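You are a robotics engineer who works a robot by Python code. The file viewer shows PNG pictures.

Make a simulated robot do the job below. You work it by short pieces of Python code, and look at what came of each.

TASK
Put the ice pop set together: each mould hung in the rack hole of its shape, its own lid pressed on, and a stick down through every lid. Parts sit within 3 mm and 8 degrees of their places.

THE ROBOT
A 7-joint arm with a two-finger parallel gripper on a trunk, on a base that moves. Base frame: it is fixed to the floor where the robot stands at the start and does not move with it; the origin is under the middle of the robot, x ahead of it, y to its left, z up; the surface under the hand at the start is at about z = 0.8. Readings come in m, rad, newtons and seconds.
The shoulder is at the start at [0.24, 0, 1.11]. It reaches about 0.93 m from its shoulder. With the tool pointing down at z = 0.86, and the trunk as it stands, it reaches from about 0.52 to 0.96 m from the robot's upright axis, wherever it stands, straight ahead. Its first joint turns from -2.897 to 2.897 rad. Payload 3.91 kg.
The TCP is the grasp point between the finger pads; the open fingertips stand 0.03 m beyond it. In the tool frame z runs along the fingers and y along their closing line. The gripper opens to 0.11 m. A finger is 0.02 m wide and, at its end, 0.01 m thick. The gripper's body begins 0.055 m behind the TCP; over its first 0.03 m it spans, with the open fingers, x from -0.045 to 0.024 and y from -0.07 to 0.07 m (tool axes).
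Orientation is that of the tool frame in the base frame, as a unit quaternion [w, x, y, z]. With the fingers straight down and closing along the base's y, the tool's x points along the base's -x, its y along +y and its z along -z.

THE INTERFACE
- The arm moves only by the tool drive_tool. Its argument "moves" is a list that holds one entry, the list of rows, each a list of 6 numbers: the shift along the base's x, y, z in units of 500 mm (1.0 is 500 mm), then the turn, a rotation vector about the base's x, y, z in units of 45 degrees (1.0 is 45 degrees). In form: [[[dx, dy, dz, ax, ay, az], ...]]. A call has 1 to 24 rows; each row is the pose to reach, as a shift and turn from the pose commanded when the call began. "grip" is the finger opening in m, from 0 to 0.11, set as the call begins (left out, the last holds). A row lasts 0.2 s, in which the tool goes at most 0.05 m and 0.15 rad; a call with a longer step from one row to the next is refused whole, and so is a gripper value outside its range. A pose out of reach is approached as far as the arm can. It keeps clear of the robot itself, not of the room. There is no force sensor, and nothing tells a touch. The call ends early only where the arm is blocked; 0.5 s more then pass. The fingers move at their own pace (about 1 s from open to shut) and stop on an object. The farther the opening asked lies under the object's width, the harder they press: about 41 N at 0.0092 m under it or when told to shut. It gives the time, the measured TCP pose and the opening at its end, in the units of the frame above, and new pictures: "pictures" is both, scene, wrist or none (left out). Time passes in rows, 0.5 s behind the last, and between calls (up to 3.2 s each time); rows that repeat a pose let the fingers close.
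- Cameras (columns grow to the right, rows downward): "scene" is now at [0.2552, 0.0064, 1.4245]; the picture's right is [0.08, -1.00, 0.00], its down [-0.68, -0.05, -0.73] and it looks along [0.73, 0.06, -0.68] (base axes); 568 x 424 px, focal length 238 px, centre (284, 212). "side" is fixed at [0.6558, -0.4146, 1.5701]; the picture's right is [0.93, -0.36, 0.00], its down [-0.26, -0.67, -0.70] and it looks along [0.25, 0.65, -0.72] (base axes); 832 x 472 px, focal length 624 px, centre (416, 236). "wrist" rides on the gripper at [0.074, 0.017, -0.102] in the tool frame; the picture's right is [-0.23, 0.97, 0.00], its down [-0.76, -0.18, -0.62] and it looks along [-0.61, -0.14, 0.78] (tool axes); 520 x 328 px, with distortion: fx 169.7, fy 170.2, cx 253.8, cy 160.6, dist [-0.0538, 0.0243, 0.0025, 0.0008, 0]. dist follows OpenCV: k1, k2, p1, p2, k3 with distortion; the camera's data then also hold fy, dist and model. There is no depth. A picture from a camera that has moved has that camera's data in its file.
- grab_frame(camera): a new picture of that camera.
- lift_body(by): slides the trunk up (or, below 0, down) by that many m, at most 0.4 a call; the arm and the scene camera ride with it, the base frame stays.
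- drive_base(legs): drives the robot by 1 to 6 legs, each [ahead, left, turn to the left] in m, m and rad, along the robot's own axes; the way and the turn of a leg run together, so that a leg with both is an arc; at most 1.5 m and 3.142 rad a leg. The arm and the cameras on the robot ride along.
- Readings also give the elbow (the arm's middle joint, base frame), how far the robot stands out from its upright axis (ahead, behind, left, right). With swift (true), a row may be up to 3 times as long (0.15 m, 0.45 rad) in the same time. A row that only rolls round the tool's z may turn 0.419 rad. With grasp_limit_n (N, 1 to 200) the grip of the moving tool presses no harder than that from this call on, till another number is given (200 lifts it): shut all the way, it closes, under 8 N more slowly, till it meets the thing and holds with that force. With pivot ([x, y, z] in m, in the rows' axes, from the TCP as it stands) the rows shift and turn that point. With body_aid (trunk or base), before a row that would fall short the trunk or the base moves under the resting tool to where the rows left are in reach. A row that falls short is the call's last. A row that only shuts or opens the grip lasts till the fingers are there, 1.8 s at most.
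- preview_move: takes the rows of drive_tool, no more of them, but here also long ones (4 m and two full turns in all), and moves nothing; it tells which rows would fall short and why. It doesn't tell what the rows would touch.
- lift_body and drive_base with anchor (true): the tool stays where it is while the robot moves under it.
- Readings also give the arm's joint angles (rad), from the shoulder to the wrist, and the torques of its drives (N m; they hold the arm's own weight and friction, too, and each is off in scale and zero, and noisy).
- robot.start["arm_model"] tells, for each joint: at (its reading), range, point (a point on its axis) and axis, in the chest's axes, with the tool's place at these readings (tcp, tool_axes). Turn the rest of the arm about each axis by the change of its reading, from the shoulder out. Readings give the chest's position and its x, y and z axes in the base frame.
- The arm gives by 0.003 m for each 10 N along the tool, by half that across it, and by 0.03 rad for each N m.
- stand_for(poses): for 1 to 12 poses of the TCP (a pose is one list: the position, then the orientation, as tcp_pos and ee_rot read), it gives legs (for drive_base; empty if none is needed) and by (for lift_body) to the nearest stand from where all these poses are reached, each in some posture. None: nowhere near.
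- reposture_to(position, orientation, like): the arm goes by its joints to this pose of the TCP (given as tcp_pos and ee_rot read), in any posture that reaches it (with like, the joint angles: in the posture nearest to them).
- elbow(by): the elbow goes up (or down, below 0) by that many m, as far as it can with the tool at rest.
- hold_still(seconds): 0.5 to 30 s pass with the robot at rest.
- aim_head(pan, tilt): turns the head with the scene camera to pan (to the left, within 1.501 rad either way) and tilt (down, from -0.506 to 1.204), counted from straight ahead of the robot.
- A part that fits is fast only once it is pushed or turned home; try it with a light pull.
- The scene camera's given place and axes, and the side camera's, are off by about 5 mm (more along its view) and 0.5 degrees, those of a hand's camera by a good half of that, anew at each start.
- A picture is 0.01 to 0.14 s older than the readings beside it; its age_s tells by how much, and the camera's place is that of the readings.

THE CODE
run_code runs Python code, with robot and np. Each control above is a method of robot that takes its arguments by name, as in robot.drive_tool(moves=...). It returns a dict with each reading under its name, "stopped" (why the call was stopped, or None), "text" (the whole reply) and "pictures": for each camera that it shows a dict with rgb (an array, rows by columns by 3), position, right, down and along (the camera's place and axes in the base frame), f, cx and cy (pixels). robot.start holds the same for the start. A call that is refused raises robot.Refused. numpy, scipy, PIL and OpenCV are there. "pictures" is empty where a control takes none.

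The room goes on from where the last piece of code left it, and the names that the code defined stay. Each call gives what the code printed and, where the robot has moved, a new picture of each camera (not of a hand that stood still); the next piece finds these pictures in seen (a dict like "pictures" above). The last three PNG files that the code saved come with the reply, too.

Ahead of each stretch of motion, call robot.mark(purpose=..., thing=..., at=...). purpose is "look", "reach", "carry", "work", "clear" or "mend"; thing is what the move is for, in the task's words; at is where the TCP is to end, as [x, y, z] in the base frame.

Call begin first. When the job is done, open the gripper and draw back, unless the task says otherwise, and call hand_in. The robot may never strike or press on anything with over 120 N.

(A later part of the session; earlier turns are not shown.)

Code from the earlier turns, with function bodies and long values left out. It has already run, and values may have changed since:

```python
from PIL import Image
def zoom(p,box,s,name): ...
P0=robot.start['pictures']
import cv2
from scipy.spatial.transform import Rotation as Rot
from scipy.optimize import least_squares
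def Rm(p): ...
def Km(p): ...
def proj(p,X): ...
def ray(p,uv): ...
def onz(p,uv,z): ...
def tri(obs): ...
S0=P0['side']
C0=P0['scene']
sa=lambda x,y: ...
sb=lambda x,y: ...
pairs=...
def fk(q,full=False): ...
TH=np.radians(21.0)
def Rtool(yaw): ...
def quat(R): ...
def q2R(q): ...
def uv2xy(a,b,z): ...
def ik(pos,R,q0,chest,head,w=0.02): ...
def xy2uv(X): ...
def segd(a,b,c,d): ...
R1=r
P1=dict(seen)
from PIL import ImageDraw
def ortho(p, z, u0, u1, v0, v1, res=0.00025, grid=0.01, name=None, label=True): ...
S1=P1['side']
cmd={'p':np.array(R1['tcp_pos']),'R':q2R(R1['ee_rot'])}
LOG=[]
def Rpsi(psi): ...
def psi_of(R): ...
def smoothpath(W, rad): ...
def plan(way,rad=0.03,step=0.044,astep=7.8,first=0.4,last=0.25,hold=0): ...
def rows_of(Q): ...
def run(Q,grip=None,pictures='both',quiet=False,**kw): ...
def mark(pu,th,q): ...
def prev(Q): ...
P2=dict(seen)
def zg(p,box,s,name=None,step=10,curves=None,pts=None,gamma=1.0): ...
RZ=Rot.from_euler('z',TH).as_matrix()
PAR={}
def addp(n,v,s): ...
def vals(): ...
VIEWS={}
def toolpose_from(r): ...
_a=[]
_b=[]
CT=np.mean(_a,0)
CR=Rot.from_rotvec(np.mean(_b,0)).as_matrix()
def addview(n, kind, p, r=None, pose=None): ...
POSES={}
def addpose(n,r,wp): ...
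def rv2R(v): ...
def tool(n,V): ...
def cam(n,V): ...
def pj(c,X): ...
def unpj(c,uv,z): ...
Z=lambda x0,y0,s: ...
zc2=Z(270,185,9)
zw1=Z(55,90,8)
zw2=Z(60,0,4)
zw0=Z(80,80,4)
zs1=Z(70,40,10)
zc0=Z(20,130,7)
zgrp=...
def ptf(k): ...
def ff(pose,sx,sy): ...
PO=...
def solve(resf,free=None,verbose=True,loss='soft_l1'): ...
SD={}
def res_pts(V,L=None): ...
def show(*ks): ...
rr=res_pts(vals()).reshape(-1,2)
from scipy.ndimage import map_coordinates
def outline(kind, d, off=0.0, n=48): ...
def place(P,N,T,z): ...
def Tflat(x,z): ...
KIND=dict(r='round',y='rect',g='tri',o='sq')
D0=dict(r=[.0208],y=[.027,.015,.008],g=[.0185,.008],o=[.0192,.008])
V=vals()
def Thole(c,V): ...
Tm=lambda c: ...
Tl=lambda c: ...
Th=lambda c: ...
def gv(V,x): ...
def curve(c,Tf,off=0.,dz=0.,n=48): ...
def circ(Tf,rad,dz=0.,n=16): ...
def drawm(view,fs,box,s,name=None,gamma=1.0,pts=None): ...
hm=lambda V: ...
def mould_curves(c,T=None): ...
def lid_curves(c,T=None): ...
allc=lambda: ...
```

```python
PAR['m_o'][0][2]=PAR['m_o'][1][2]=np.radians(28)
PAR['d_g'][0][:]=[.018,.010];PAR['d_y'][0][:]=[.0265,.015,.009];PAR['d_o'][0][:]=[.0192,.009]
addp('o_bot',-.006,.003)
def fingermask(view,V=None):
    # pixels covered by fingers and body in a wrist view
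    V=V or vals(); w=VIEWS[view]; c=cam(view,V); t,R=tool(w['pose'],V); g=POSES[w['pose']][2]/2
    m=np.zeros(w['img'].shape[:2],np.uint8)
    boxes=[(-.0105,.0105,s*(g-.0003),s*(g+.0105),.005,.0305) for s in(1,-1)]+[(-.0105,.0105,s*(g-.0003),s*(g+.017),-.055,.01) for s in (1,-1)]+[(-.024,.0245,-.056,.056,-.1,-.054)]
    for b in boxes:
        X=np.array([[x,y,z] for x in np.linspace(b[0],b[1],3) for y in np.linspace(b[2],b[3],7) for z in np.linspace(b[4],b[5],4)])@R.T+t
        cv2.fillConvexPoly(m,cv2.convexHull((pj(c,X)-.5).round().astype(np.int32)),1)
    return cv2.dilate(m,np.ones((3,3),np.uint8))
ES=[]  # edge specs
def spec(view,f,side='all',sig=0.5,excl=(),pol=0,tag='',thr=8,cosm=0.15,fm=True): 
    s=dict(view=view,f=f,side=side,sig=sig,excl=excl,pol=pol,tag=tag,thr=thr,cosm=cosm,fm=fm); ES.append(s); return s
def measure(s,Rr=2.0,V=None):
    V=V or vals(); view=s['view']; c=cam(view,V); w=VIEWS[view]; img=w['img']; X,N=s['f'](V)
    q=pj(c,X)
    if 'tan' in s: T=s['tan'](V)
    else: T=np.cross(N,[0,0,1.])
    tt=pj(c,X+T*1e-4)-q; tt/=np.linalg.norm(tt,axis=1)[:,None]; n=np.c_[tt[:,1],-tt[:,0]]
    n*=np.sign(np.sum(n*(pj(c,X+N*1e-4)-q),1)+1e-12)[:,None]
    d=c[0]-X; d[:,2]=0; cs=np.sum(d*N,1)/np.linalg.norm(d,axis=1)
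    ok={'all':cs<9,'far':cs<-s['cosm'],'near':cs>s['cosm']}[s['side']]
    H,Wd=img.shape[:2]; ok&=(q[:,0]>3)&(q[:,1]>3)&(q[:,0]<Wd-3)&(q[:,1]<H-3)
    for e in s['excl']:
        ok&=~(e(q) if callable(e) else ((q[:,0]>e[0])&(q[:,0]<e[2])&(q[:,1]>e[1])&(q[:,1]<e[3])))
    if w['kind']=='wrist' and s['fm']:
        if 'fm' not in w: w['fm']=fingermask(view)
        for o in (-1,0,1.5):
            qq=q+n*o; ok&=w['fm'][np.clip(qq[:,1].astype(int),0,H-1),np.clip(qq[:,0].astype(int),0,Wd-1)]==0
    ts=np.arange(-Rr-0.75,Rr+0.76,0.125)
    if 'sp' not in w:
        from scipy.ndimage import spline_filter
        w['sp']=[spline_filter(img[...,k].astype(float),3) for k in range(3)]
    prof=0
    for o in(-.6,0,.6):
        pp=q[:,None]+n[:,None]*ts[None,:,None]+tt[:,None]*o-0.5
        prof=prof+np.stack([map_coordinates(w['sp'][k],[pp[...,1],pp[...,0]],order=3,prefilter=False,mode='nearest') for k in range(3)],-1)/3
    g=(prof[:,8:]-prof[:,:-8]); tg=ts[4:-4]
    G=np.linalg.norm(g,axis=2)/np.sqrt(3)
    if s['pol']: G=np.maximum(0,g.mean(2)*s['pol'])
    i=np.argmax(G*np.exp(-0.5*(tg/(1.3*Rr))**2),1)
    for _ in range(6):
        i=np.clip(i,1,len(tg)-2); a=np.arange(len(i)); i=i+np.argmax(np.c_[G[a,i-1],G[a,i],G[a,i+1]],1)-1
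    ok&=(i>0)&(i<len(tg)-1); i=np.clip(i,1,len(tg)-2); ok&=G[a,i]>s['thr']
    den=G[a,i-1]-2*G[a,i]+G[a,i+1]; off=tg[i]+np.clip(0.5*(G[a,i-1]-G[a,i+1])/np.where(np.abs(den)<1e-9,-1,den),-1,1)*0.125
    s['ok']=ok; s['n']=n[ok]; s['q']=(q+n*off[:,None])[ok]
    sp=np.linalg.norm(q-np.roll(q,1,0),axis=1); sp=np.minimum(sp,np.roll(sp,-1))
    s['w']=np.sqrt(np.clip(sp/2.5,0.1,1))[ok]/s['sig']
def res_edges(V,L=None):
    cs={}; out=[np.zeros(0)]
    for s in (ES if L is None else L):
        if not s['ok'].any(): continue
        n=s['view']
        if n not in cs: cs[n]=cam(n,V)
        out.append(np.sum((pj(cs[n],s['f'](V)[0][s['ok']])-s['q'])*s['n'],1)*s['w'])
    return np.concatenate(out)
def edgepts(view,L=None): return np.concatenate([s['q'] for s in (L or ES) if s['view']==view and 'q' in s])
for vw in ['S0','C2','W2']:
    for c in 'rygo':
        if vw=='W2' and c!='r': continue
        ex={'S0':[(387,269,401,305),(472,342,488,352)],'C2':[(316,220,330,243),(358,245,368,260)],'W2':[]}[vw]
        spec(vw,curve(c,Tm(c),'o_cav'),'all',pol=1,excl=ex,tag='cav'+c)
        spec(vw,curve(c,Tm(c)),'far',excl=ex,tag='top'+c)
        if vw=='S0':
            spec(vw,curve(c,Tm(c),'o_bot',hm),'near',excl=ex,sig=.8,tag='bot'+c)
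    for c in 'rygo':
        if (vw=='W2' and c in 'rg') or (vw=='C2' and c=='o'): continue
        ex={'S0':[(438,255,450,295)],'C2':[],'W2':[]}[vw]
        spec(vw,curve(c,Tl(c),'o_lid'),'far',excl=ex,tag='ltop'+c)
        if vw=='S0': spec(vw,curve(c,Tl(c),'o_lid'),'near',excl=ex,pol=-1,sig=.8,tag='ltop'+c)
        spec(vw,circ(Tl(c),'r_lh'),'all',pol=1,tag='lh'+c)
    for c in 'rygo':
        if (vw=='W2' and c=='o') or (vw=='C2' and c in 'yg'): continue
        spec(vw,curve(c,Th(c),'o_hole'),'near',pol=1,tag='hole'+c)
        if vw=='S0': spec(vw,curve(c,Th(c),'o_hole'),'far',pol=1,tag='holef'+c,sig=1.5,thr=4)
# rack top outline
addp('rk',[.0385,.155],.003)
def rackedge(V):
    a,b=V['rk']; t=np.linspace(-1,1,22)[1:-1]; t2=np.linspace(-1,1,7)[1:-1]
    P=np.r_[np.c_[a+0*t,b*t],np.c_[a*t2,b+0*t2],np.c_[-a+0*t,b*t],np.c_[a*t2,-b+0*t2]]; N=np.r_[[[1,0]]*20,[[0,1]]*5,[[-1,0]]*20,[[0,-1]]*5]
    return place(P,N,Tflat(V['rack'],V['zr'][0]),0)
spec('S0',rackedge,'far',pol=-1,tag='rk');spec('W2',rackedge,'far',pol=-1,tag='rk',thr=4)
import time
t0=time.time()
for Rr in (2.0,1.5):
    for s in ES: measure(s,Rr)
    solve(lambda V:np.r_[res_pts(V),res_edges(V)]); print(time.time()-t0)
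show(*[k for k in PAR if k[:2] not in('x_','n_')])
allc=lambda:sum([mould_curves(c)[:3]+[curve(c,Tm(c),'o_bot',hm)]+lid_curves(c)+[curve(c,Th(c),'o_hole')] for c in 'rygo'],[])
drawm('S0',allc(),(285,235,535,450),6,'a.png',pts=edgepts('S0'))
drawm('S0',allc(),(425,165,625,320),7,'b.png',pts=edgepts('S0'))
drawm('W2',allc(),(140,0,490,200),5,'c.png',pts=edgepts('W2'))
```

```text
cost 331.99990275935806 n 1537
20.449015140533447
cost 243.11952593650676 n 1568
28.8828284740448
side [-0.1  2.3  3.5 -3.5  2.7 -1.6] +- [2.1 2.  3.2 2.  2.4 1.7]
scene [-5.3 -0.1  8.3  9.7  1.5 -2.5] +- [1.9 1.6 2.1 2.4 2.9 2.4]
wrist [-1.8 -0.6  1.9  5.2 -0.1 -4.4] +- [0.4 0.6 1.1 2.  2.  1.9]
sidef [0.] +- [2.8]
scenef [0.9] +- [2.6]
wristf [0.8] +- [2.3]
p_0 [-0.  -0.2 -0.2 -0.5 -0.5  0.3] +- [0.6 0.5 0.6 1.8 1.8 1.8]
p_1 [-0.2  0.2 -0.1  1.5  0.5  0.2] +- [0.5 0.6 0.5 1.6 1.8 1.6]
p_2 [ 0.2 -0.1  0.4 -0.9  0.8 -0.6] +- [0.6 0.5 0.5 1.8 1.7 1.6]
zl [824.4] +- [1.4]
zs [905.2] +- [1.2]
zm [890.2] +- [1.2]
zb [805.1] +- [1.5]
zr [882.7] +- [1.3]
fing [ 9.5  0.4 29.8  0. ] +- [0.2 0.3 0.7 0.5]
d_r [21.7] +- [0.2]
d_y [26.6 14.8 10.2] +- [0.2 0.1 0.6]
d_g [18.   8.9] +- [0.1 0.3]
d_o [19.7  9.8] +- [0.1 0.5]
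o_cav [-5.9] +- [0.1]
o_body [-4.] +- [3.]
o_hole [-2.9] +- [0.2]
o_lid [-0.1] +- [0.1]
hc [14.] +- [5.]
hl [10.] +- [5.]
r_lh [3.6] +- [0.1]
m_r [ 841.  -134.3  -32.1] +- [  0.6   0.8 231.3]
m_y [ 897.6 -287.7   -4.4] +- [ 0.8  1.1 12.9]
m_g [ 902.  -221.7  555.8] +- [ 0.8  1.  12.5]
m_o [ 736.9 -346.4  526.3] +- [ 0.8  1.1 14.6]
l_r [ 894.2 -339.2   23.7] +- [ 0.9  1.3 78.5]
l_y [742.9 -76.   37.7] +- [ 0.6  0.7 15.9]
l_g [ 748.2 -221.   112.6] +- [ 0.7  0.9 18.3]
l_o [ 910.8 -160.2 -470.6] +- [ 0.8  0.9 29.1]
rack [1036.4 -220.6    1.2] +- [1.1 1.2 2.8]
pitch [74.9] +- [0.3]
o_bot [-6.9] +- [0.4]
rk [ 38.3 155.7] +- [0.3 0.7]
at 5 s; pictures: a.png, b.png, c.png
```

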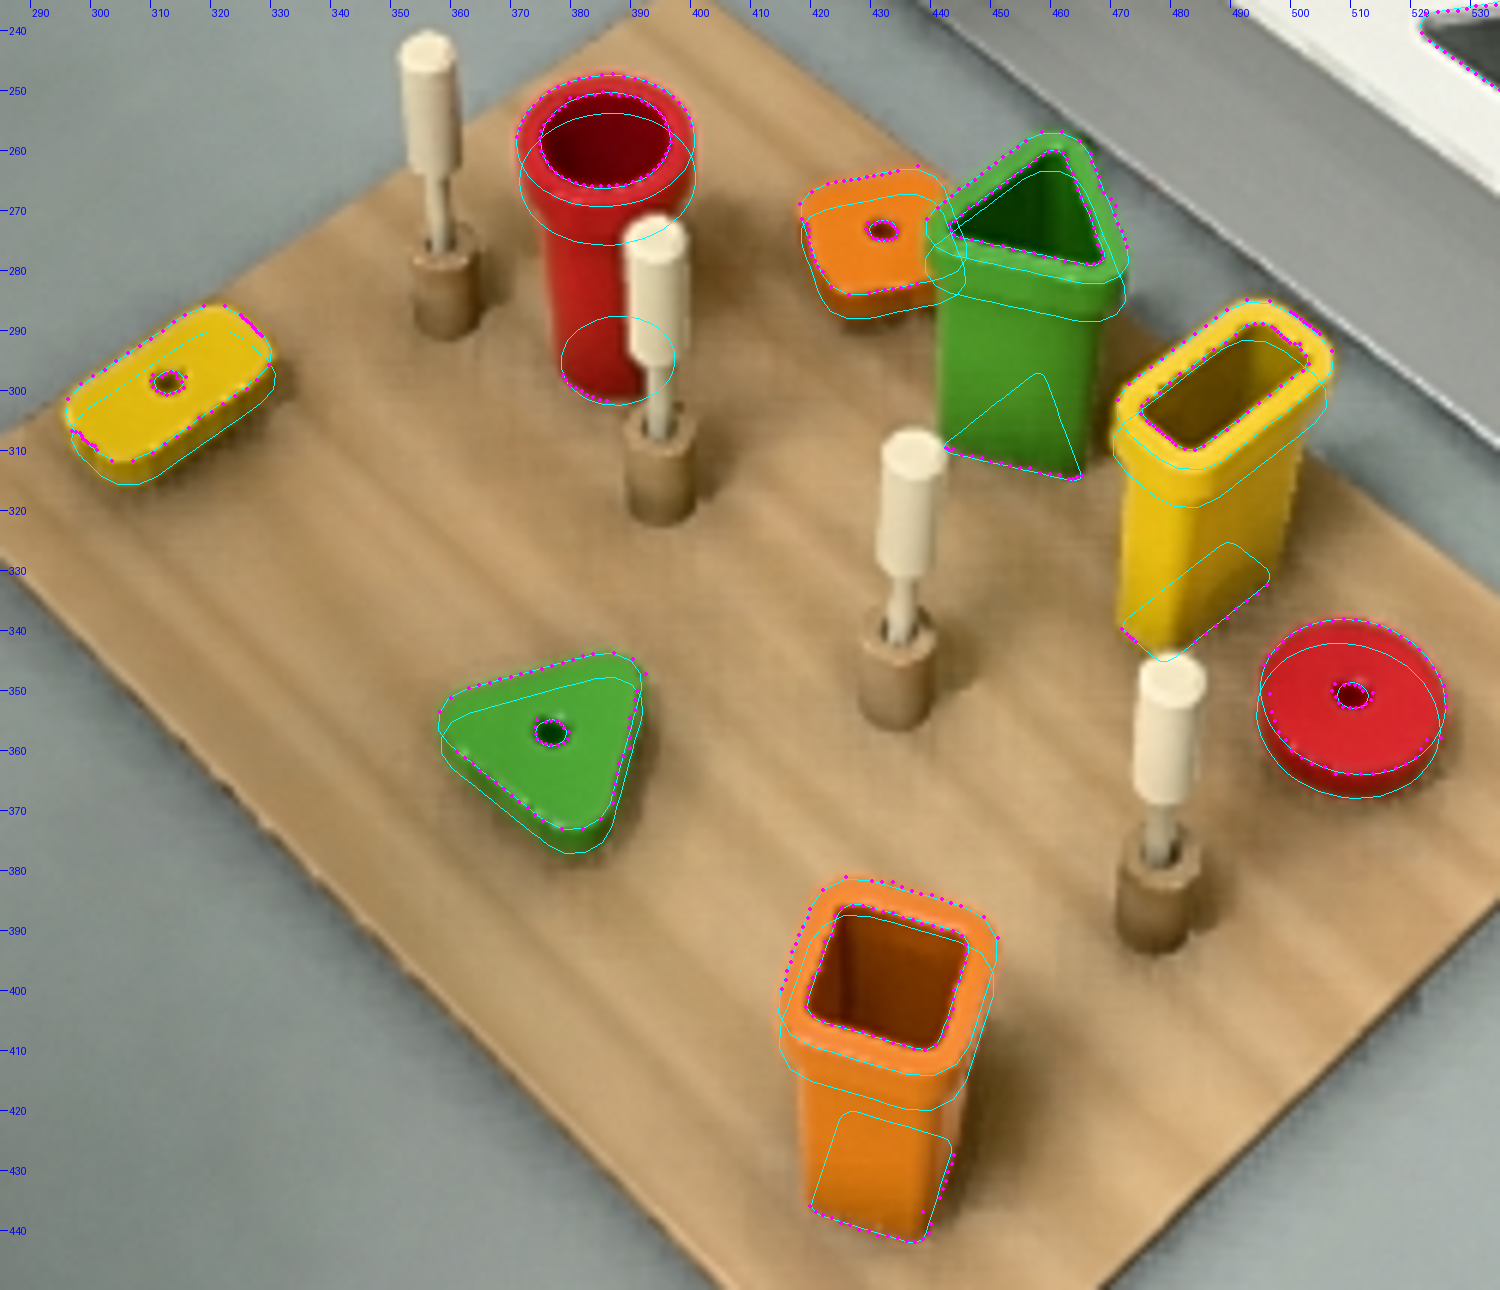

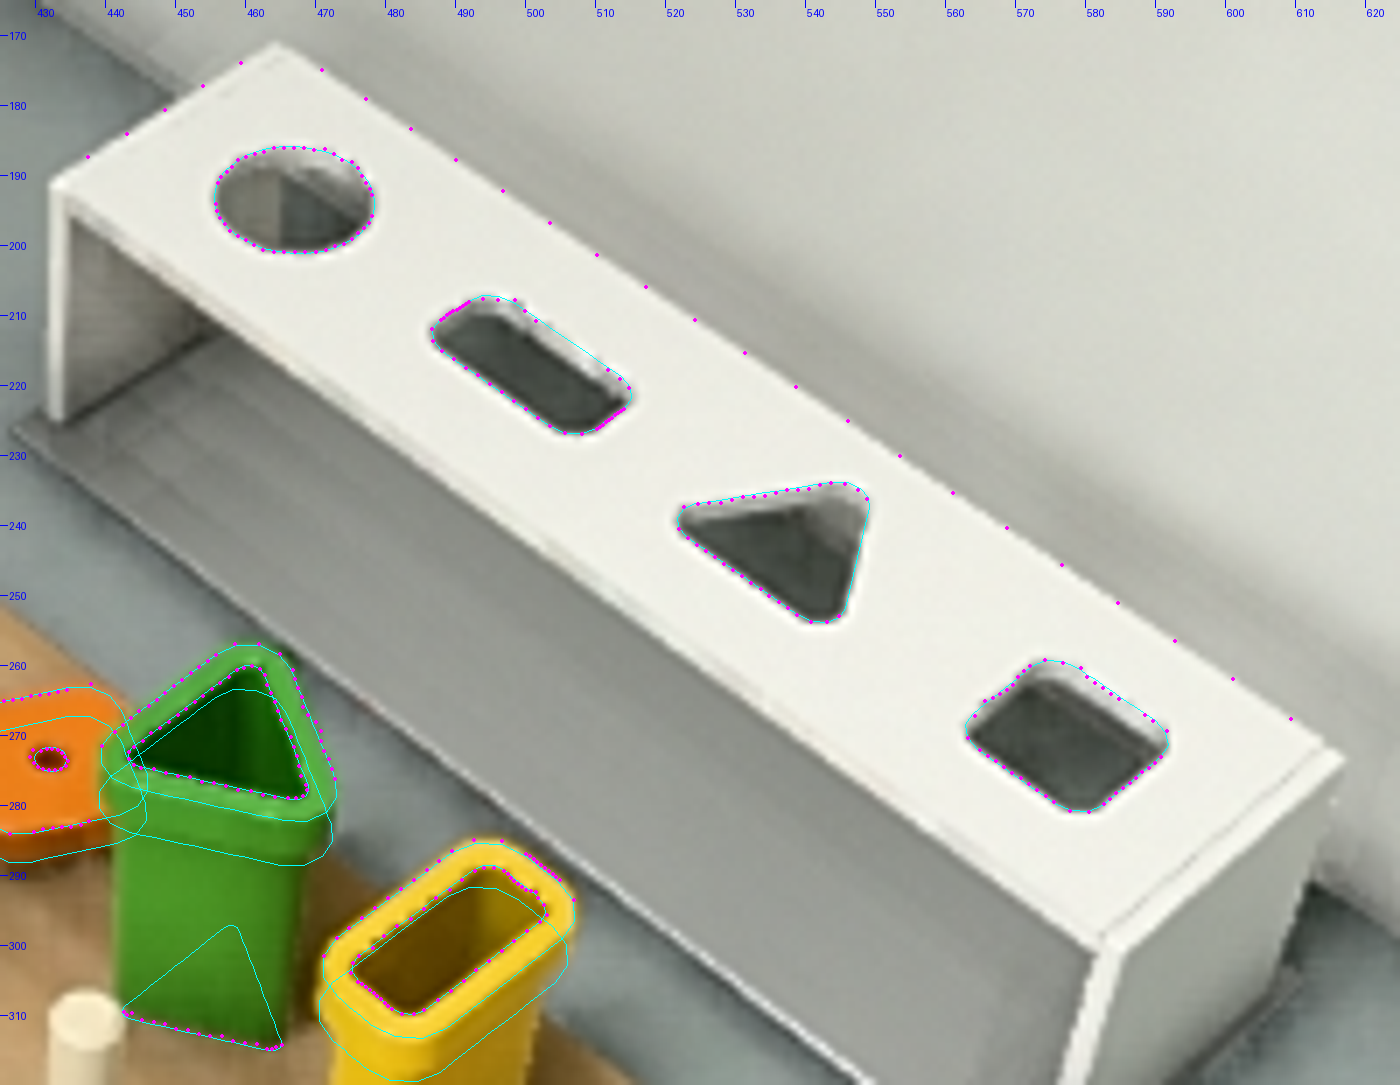

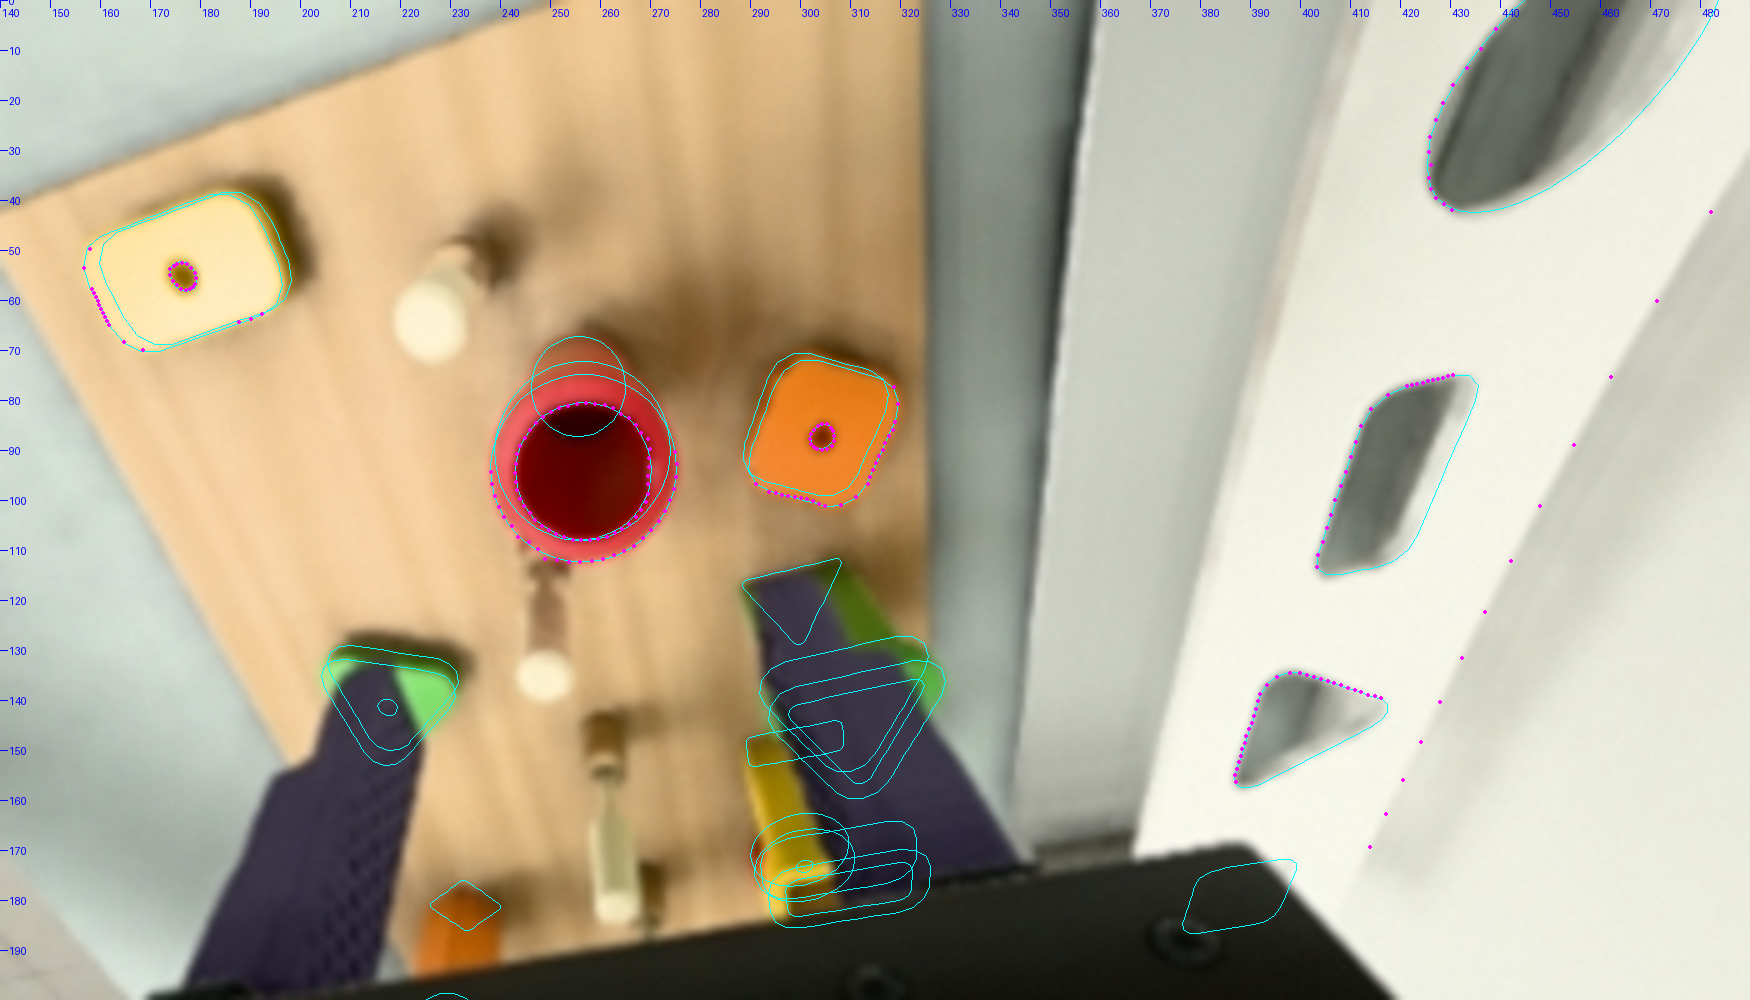

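```python
PAR['hc'][0][:]=.012;PAR['hc'][1][:]=.012
OFF=np.array([.0003,.0003,.0008])  # true minus commanded
g=np.r_[np.array([.841,-.1343,.911])-OFF,-90]
mark("reach","red mould",g)
r=run(plan([np.r_[g[:2],0.955,-90],g],rad=0.02,step=0.035))
def reg(n,r):
    p=r['pictures']; 
    wp=p['wrist'] if 'wrist' in p else robot.grab_frame(camera='wrist')['pictures']['wrist']
    addpose(n,r,wp); addview('W'+n,'wrist',wp,pose=n)
    if 'side' in p: addview('S'+n,'side',p['side'],pose=n)
    if 'scene' in p: addview('C'+n,'scene',p['scene'],pose=n)
print(r['pictures'].keys())
reg('3',r)
drawm('W3',allc(),(140,0,490,200),5,'a.png')
```

```text
#1 t 6.7 cmd [  0.8407  -0.1346   0.9102 -90.    ] err mm [-0.2  0.2  0.7] deg [ 0.13 -0.19  0.19] w 0.0617 stop None
   q [1.087, 1.679, -1.625, 1.997, -1.496, 1.473, -0.67] tau [0.13, 17.4, 5.66, 0.29, 0.26, -0.02, 0.23] trunk [-0.625, 0.057]
dict_keys(['scene', 'wrist'])
at 7 s; pictures: scene, wrist, side, a.png
```

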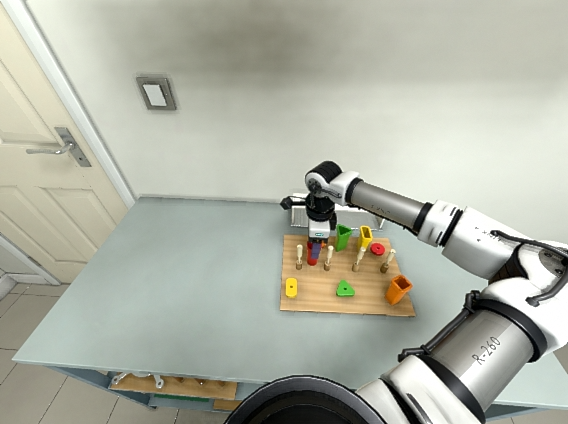

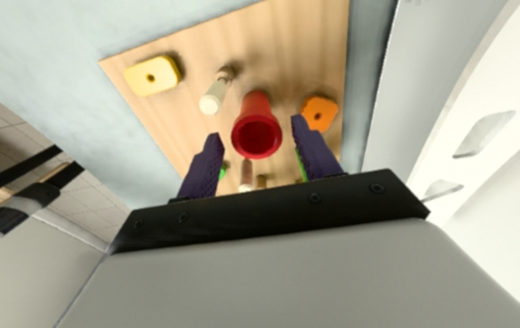

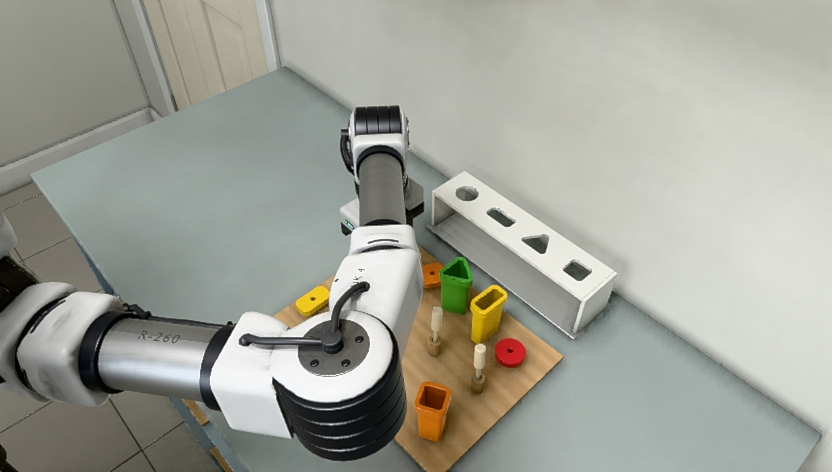

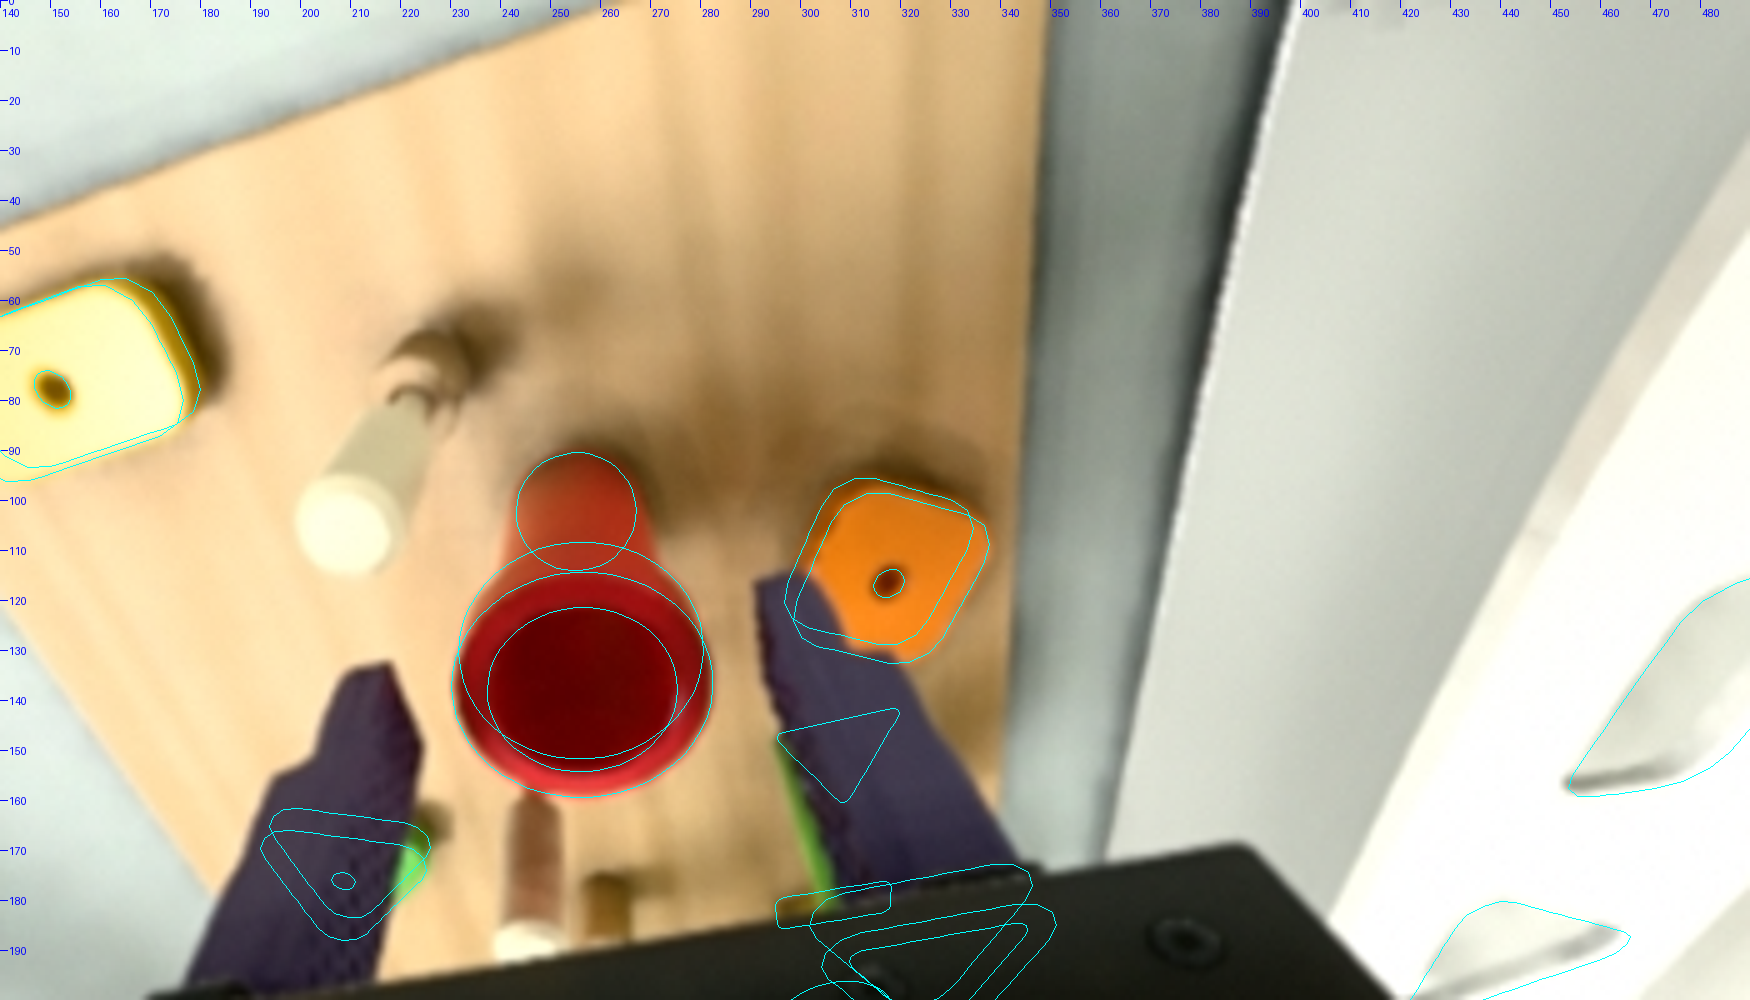

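```python
def here(): return np.r_[xy2uv(cmd['p']),cmd['psi']]
def reg(n,r,side=True):
    p=r['pictures']; wp=p['wrist']
    addpose(n,r,wp); addview('W'+n,'wrist',wp,pose=n)
    if side: addview('S'+n,'side',robot.grab_frame(camera='side')['pictures']['side'],pose=n)
    if 'scene' in p: addview('C'+n,'scene',p['scene'],pose=n)
r=run(here(),grip=0.0,grasp_limit_n=30); reg('4',r,False)
assert 0.038<r['gripper_width']<0.046
h=Thole('r',vals())[0]; print(h)
tg=np.r_[h[:2]-OFF[:2],0.997,-90]
mark("carry","red mould",np.r_[tg[:2],0.915])
a=here()
r=run(plan([np.r_[a[:2],1.02,-90],np.r_[tg[:2],1.02,-90],tg],rad=[0.04,0.02],step=0.04,first=0.3)); reg('5',r)
drawm('W5',[curve('r',Th('r'),'o_hole'),curve('y',Th('y'),'o_hole'),curve('g',Th('g'),'o_hole'),rackedge],(170,30,350,190),8,'a.png')
zg(VIEWS['S5']['p'],(400,90,560,240),8,'b.png')
```

```text
#2 t 8.4 cmd [  0.8407  -0.1346   0.9102 -90.    ] err mm [-0.3  0.3  0.7] deg [ 0.13 -0.19  0.19] w 0.0413 stop None
   q [1.087, 1.679, -1.625, 1.997, -1.496, 1.473, -0.67] tau [-0.46, 17.01, 5.57, -0.02, 0.29, -0.06, 0.19] trunk [-0.625, 0.057]
[ 1.0362 -0.1082  0.8827]
#3 t 10.8 cmd [  1.0359  -0.1085   0.997  -90.    ] err mm [-0.6 -0.2  0.3] deg [ 0.13 -0.19  0.19] w 0.0413 stop None
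   q [0.581, 1.749, -1.588, 1.105, -1.403, 1.632, -1.045] tau [-0.41, 23.96, 4.8, -0.49, 0.26, -0.08, 0.18] trunk [-0.625, 0.057]
at 11 s; pictures: scene, wrist, side, a.png, b.png
```

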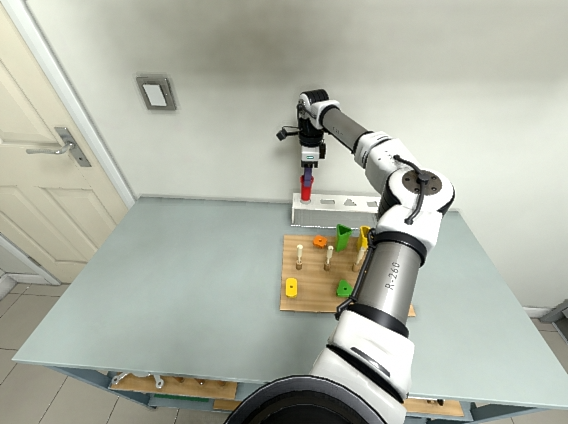

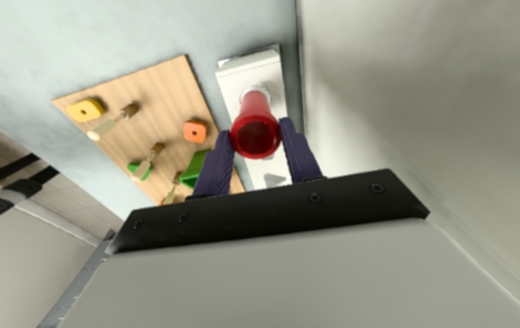

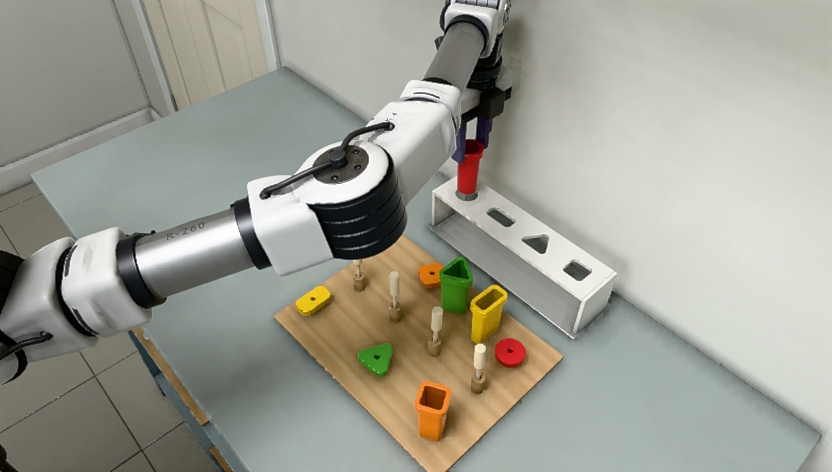

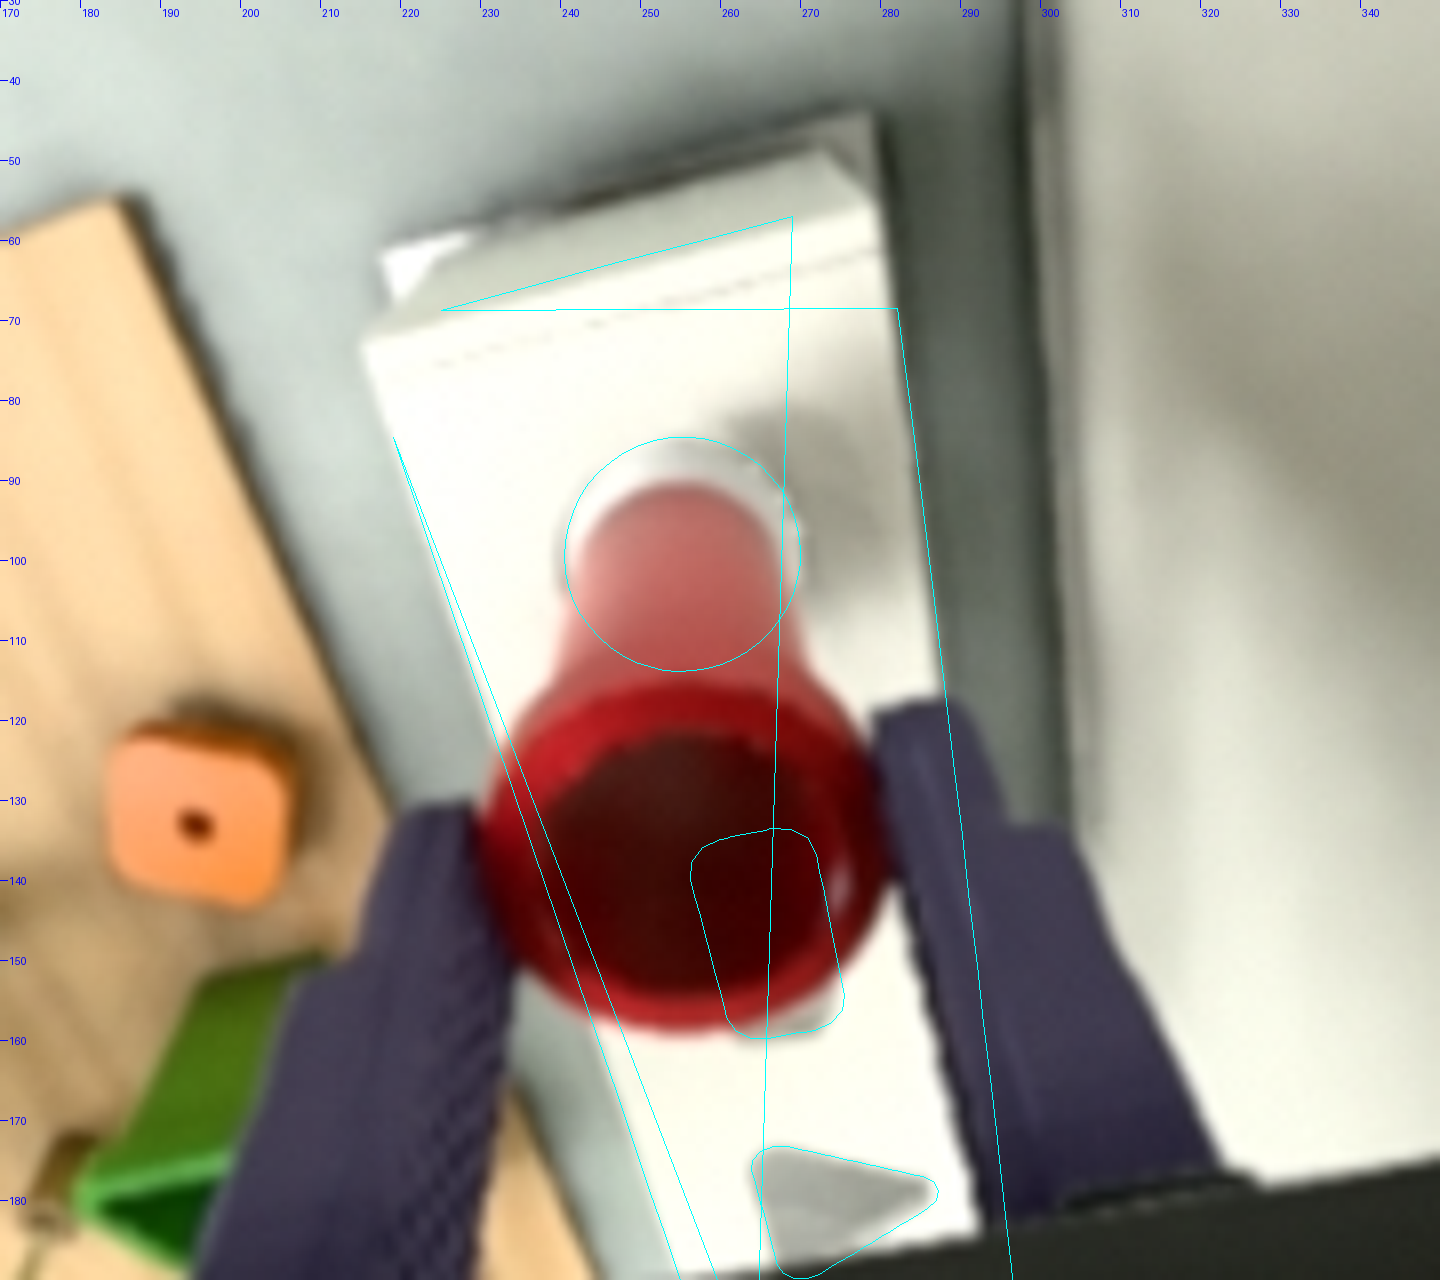

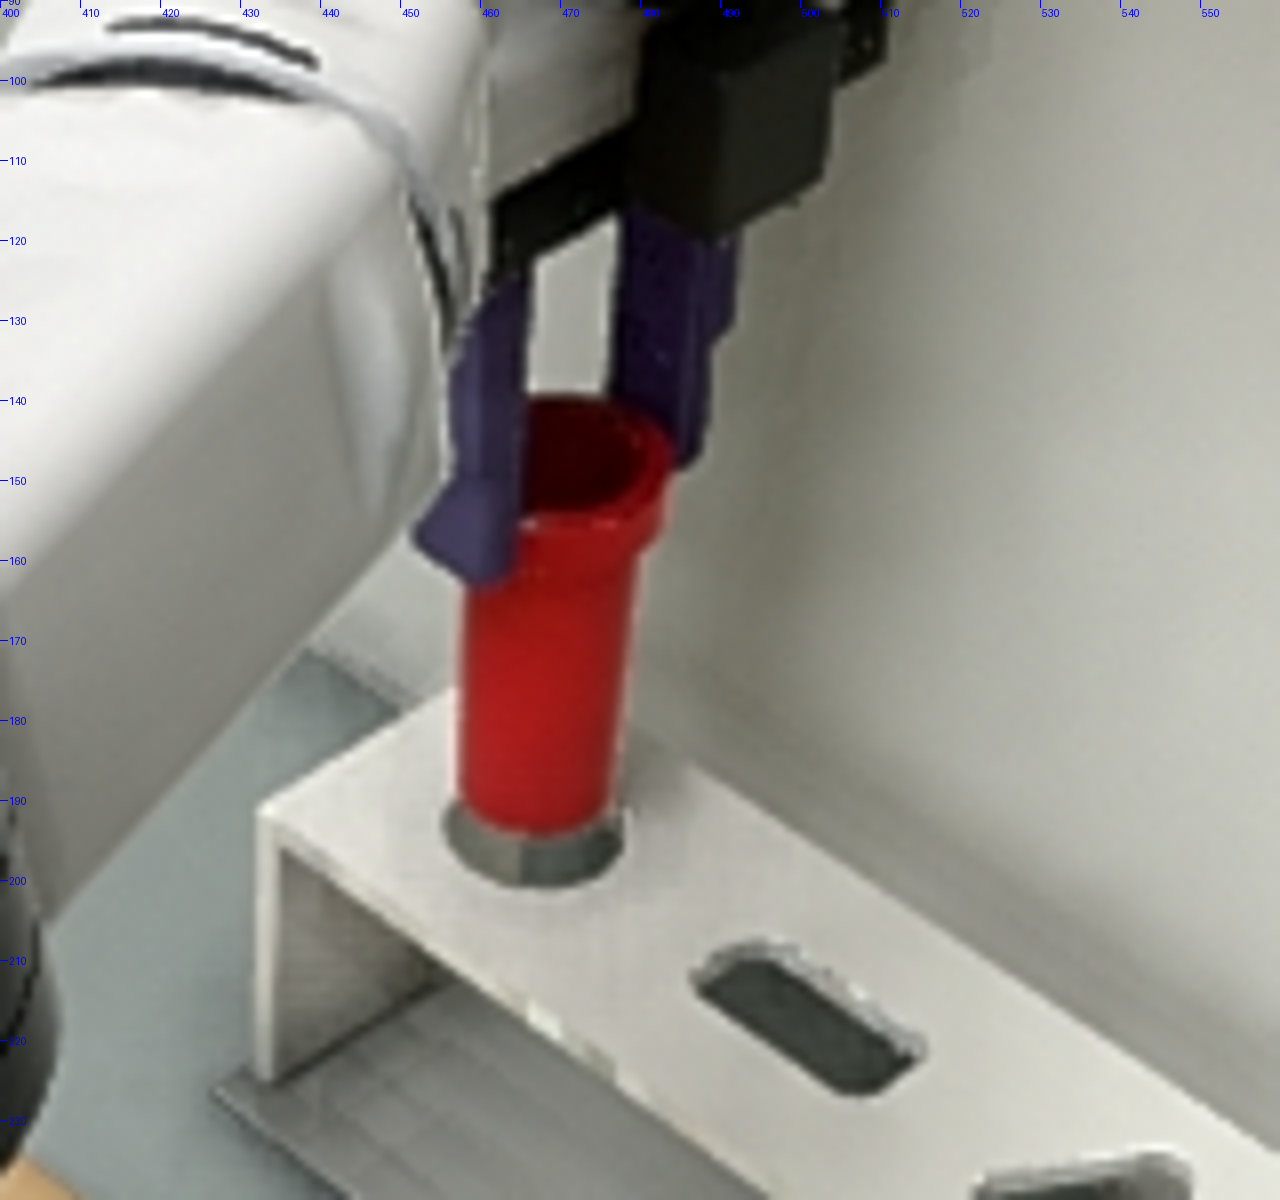

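```python
class Rec(dict):
    def __getitem__(s,k): s.used.add(k); return dict.__getitem__(s,k)
def blocks_all(L=None,pts=True):
    B=[]
    for s in (ES if L is None else L):
        if s.get('ok') is not None and s['ok'].any():
            B.append(lambda V,s=s:np.sum((pj(cam(s['view'],V),s['f'](V)[0][s['ok']])-s['q'])*s['n'],1)*s['w'])
    if pts:
        for o in PO: B.append(lambda V,o=o:(pj(cam(o[0],V),o[1](V))[0]-o[2])/o[3])
        B+=EXTRA
    return B
EXTRA=[]
def gn(B,free=None,it=3,verbose=True):
    V=Rec(vals()); deps=[]
    for b in B: V.used=set(); b(V); deps.append(V.used)
    V=vals(); used=set().union(*deps)
    free=[k for k in (free or PAR) if k in used]; sz=[len(PAR[k][0]) for k in free]; ix=dict(zip(free,np.r_[0,np.cumsum(sz)])); n=sum(sz)
    mu=np.concatenate([PAR[k][1] for k in free]); sg=np.concatenate([PAR[k][2] for k in free])
    for _ in range(it):
        V=vals(); x=np.concatenate([V[k] for k in free]); H=np.diag(1/sg**2); gv_=(x-mu)/sg**2; cost=np.sum(((x-mu)/sg)**2); nr=0
        for b,dp in zip(B,deps):
            r0=b(V); cols=[];J=[]
            for k in dp:
                if k not in ix: continue
                o=V[k]
                for j in range(len(o)):
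                    w=o.copy(); w[j]+=1e-6; V[k]=w; J.append((b(V)-r0)/1e-6); cols.append(ix[k]+j)
                V[k]=o
            cost+=np.sum(4.5*np.log1p(r0**2/4.5)); nr+=len(r0)
            if not cols: continue
            J=np.array(J).T; w=1/(1+r0**2/4.5)
            H[np.ix_(cols,cols)]+=J.T@(J*w[:,None]); gv_[cols]+=J.T@(w*r0)
        Cv=np.linalg.inv(H); x=x-Cv@gv_
        for k in free: PAR[k][0]=x[ix[k]:ix[k]+len(PAR[k][0])].copy(); SD[k]=np.sqrt(np.diag(Cv))[ix[k]:ix[k]+len(PAR[k][0])]
    if verbose: print('cost %.0f n %d'%(cost,nr))
    global COV; COV=(Cv,ix,free)
FL=np.diag([-1.,1,-1])
def Theld(pose,name,yaw0=0):
    Ry=Rot.from_euler('z',yaw0,degrees=True).as_matrix()
    def f(V):
        t,R=tool(pose,V); d=V[name]; return t+R@d[:3],R@rv2R(d[3:])@FL@Ry
    return f
def fit(L,rr=(2.0,1.5,1.2),free=None,allb=True):
    for Rr in rr:
        for s in L: measure(s,Rr)
        gn(blocks_all() if allb else blocks_all(L,False),free,it=2)
def sil(c,Tf,off0,dz0,off1,dz1,view,n=8):
    # silhouette lines of a round body
    def g(V):
        t,R=Tf(V); C=cam(view,V)[0]; d=R.T@(C-t); D=np.hypot(d[0],d[1]); a=np.arctan2(d[1],d[0]); P=[];N=[];T=[]
        r0=gv(V,off0)+(V['d_'+c][0] if c else 0); r1=gv(V,off1)+(V['d_'+c][0] if c else 0); z0=-gv(V,dz0); z1=-gv(V,dz1)
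        rc=r0+(r1-r0)*(d[2]-z0)/(z1-z0)
        for sg in(1,-1):
            b=a+sg*np.arccos(np.clip(rc/D,-1,1)); nn=np.array([np.cos(b),np.sin(b),0]); A=nn*r0+[0,0,z0]; B=nn*r1+[0,0,z1]
            for s in np.linspace(0.08,0.92,n): P.append(A+(B-A)*s);N.append(nn);T.append((B-A)/np.linalg.norm(B-A))
        return np.array(P)@R.T+t,np.array(N)@R.T,np.array(T)@R.T
    return (lambda V:g(V)[:2]),(lambda V:g(V)[2])
def silspec(view,c,Tf,off0,dz0,off1,dz1,n=8,**kw):
    f,t=sil(c,Tf,off0,dz0,off1,dz1,view,n); s=spec(view,f,'all',**kw); s['tan']=t; return s
n0=len(ES)
spec('W3',curve('r',Tm('r')),'far');spec('W3',curve('r',Tm('r'),'o_cav'),'all',pol=1,sig=.8);spec('W3',curve('r',Tm('r'),'o_bot',hm),'near',cosm=.4)
for c in 'yo':
    spec('W3',circ(Tl(c),'r_lh'),'all',pol=1);spec('W3',curve(c,Tl(c),'o_lid'),'far')
spec('W5',circ(Tl('o'),'r_lh'),'all',pol=1);spec('W5',curve('o',Tl('o'),'o_lid'),'far');spec('W5',circ(Tl('y'),'r_lh'),'all',pol=1)
addp('h_r',[0,0,.021,0,0,0],[.002,.001,.002,.02,.02,1e-4])
T5=Theld('5','h_r')
spec('W5',curve('r',T5),'far');spec('W5',curve('r',T5,'o_cav'),'all',pol=1,sig=.8);spec('W5',curve('r',T5,'o_bot',hm),'near',cosm=.4)
spec('W5',curve('g',Th('g'),'o_hole'),'all',pol=1,sig=.8);spec('W5',curve('r',Th('r'),'o_hole'),'near',pol=1,thr=3,sig=1)
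spec('W5',rackedge,'all',pol=-1,excl=[(225,112,290,165)],sig=.7)
ex=[(440,100,466,165)]
spec('S5',curve('r',T5),'far',excl=ex);spec('S5',curve('r',T5,'o_cav'),'all',pol=1,excl=ex);spec('S5',curve('r',T5,'o_bot',hm),'near',cosm=.3)
silspec('S5','r',T5,'o_body','hc','o_bot',hm,excl=ex)
t0=time.time();fit(ES[n0:]);print(time.time()-t0)
show('side','wrist','zl','zm','zb','zr','zs','d_r','o_cav','o_body','o_bot','o_hole','rack','h_r','p_2','p_3','p_5','m_r')
V=vals();t,R=T5(V);print('top',t,'bottom',t-R[:,2]*hm(V),'hole',Thole('r',V)[0])
hc=lambda c,T:[curve(c,T),curve(c,T,'o_cav'),curve(c,T,0,'hc'),curve(c,T,'o_bot',hm),curve(c,Th(c),'o_hole')]
drawm('W5',hc('r',T5),(200,50,310,190),8,'a.png',pts=edgepts('W5'));drawm('S5',hc('r',T5),(440,125,500,210),12,'b.png',pts=edgepts('S5'))
```

```text
cost 382 n 1936
cost 355 n 1931
cost 352 n 1934
3.1108617782592773
side [-0.7  2.6  3.3 -3.6  2.  -2.6] +- [2.  1.8 2.9 1.8 2.1 1.4]
wrist [-1.8 -0.6  1.4  5.8  0.4 -4.9] +- [0.3 0.6 1.  1.7 1.6 1.7]
zl [824.4] +- [1.]
zm [890.1] +- [1.]
zb [806.] +- [1.1]
zr [882.5] +- [1.]
zs [905.] +- [1.]
d_r [21.6] +- [0.1]
o_cav [-5.7] +- [0.1]
o_body [-4.] +- [0.5]
o_bot [-6.5] +- [0.2]
o_hole [-2.7] +- [0.2]
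rack [1036.1 -220.8    0.2] +- [0.6 0.8 2.4]
h_r [ 0.  -0.3 20.9 -3.   5.6  0. ] +- [0.6 0.2 0.9 4.6 3.7 0.1]
p_2 [ 0.1 -0.2  0.1 -1.   1.4 -0.1] +- [0.4 0.4 0.4 1.6 1.4 1.3]
p_3 [-0.3 -0.3  0.1 -1.4  1.1  0.3] +- [0.4 0.4 0.4 1.7 1.6 1.6]
p_5 [ 0.3  0.5  0.4  1.1 -1.5 -0.6] +- [0.5 0.5 0.4 1.7 1.6 1.5]
m_r [ 840.9 -134.4  -77.7] +- [ 0.4  0.6 65.5]
top [ 1.0354 -0.1081  0.9768] bottom [ 1.0359 -0.1073  0.8928] hole [ 1.0361 -0.1083  0.8825]
at 11 s; pictures: a.png, b.png
```

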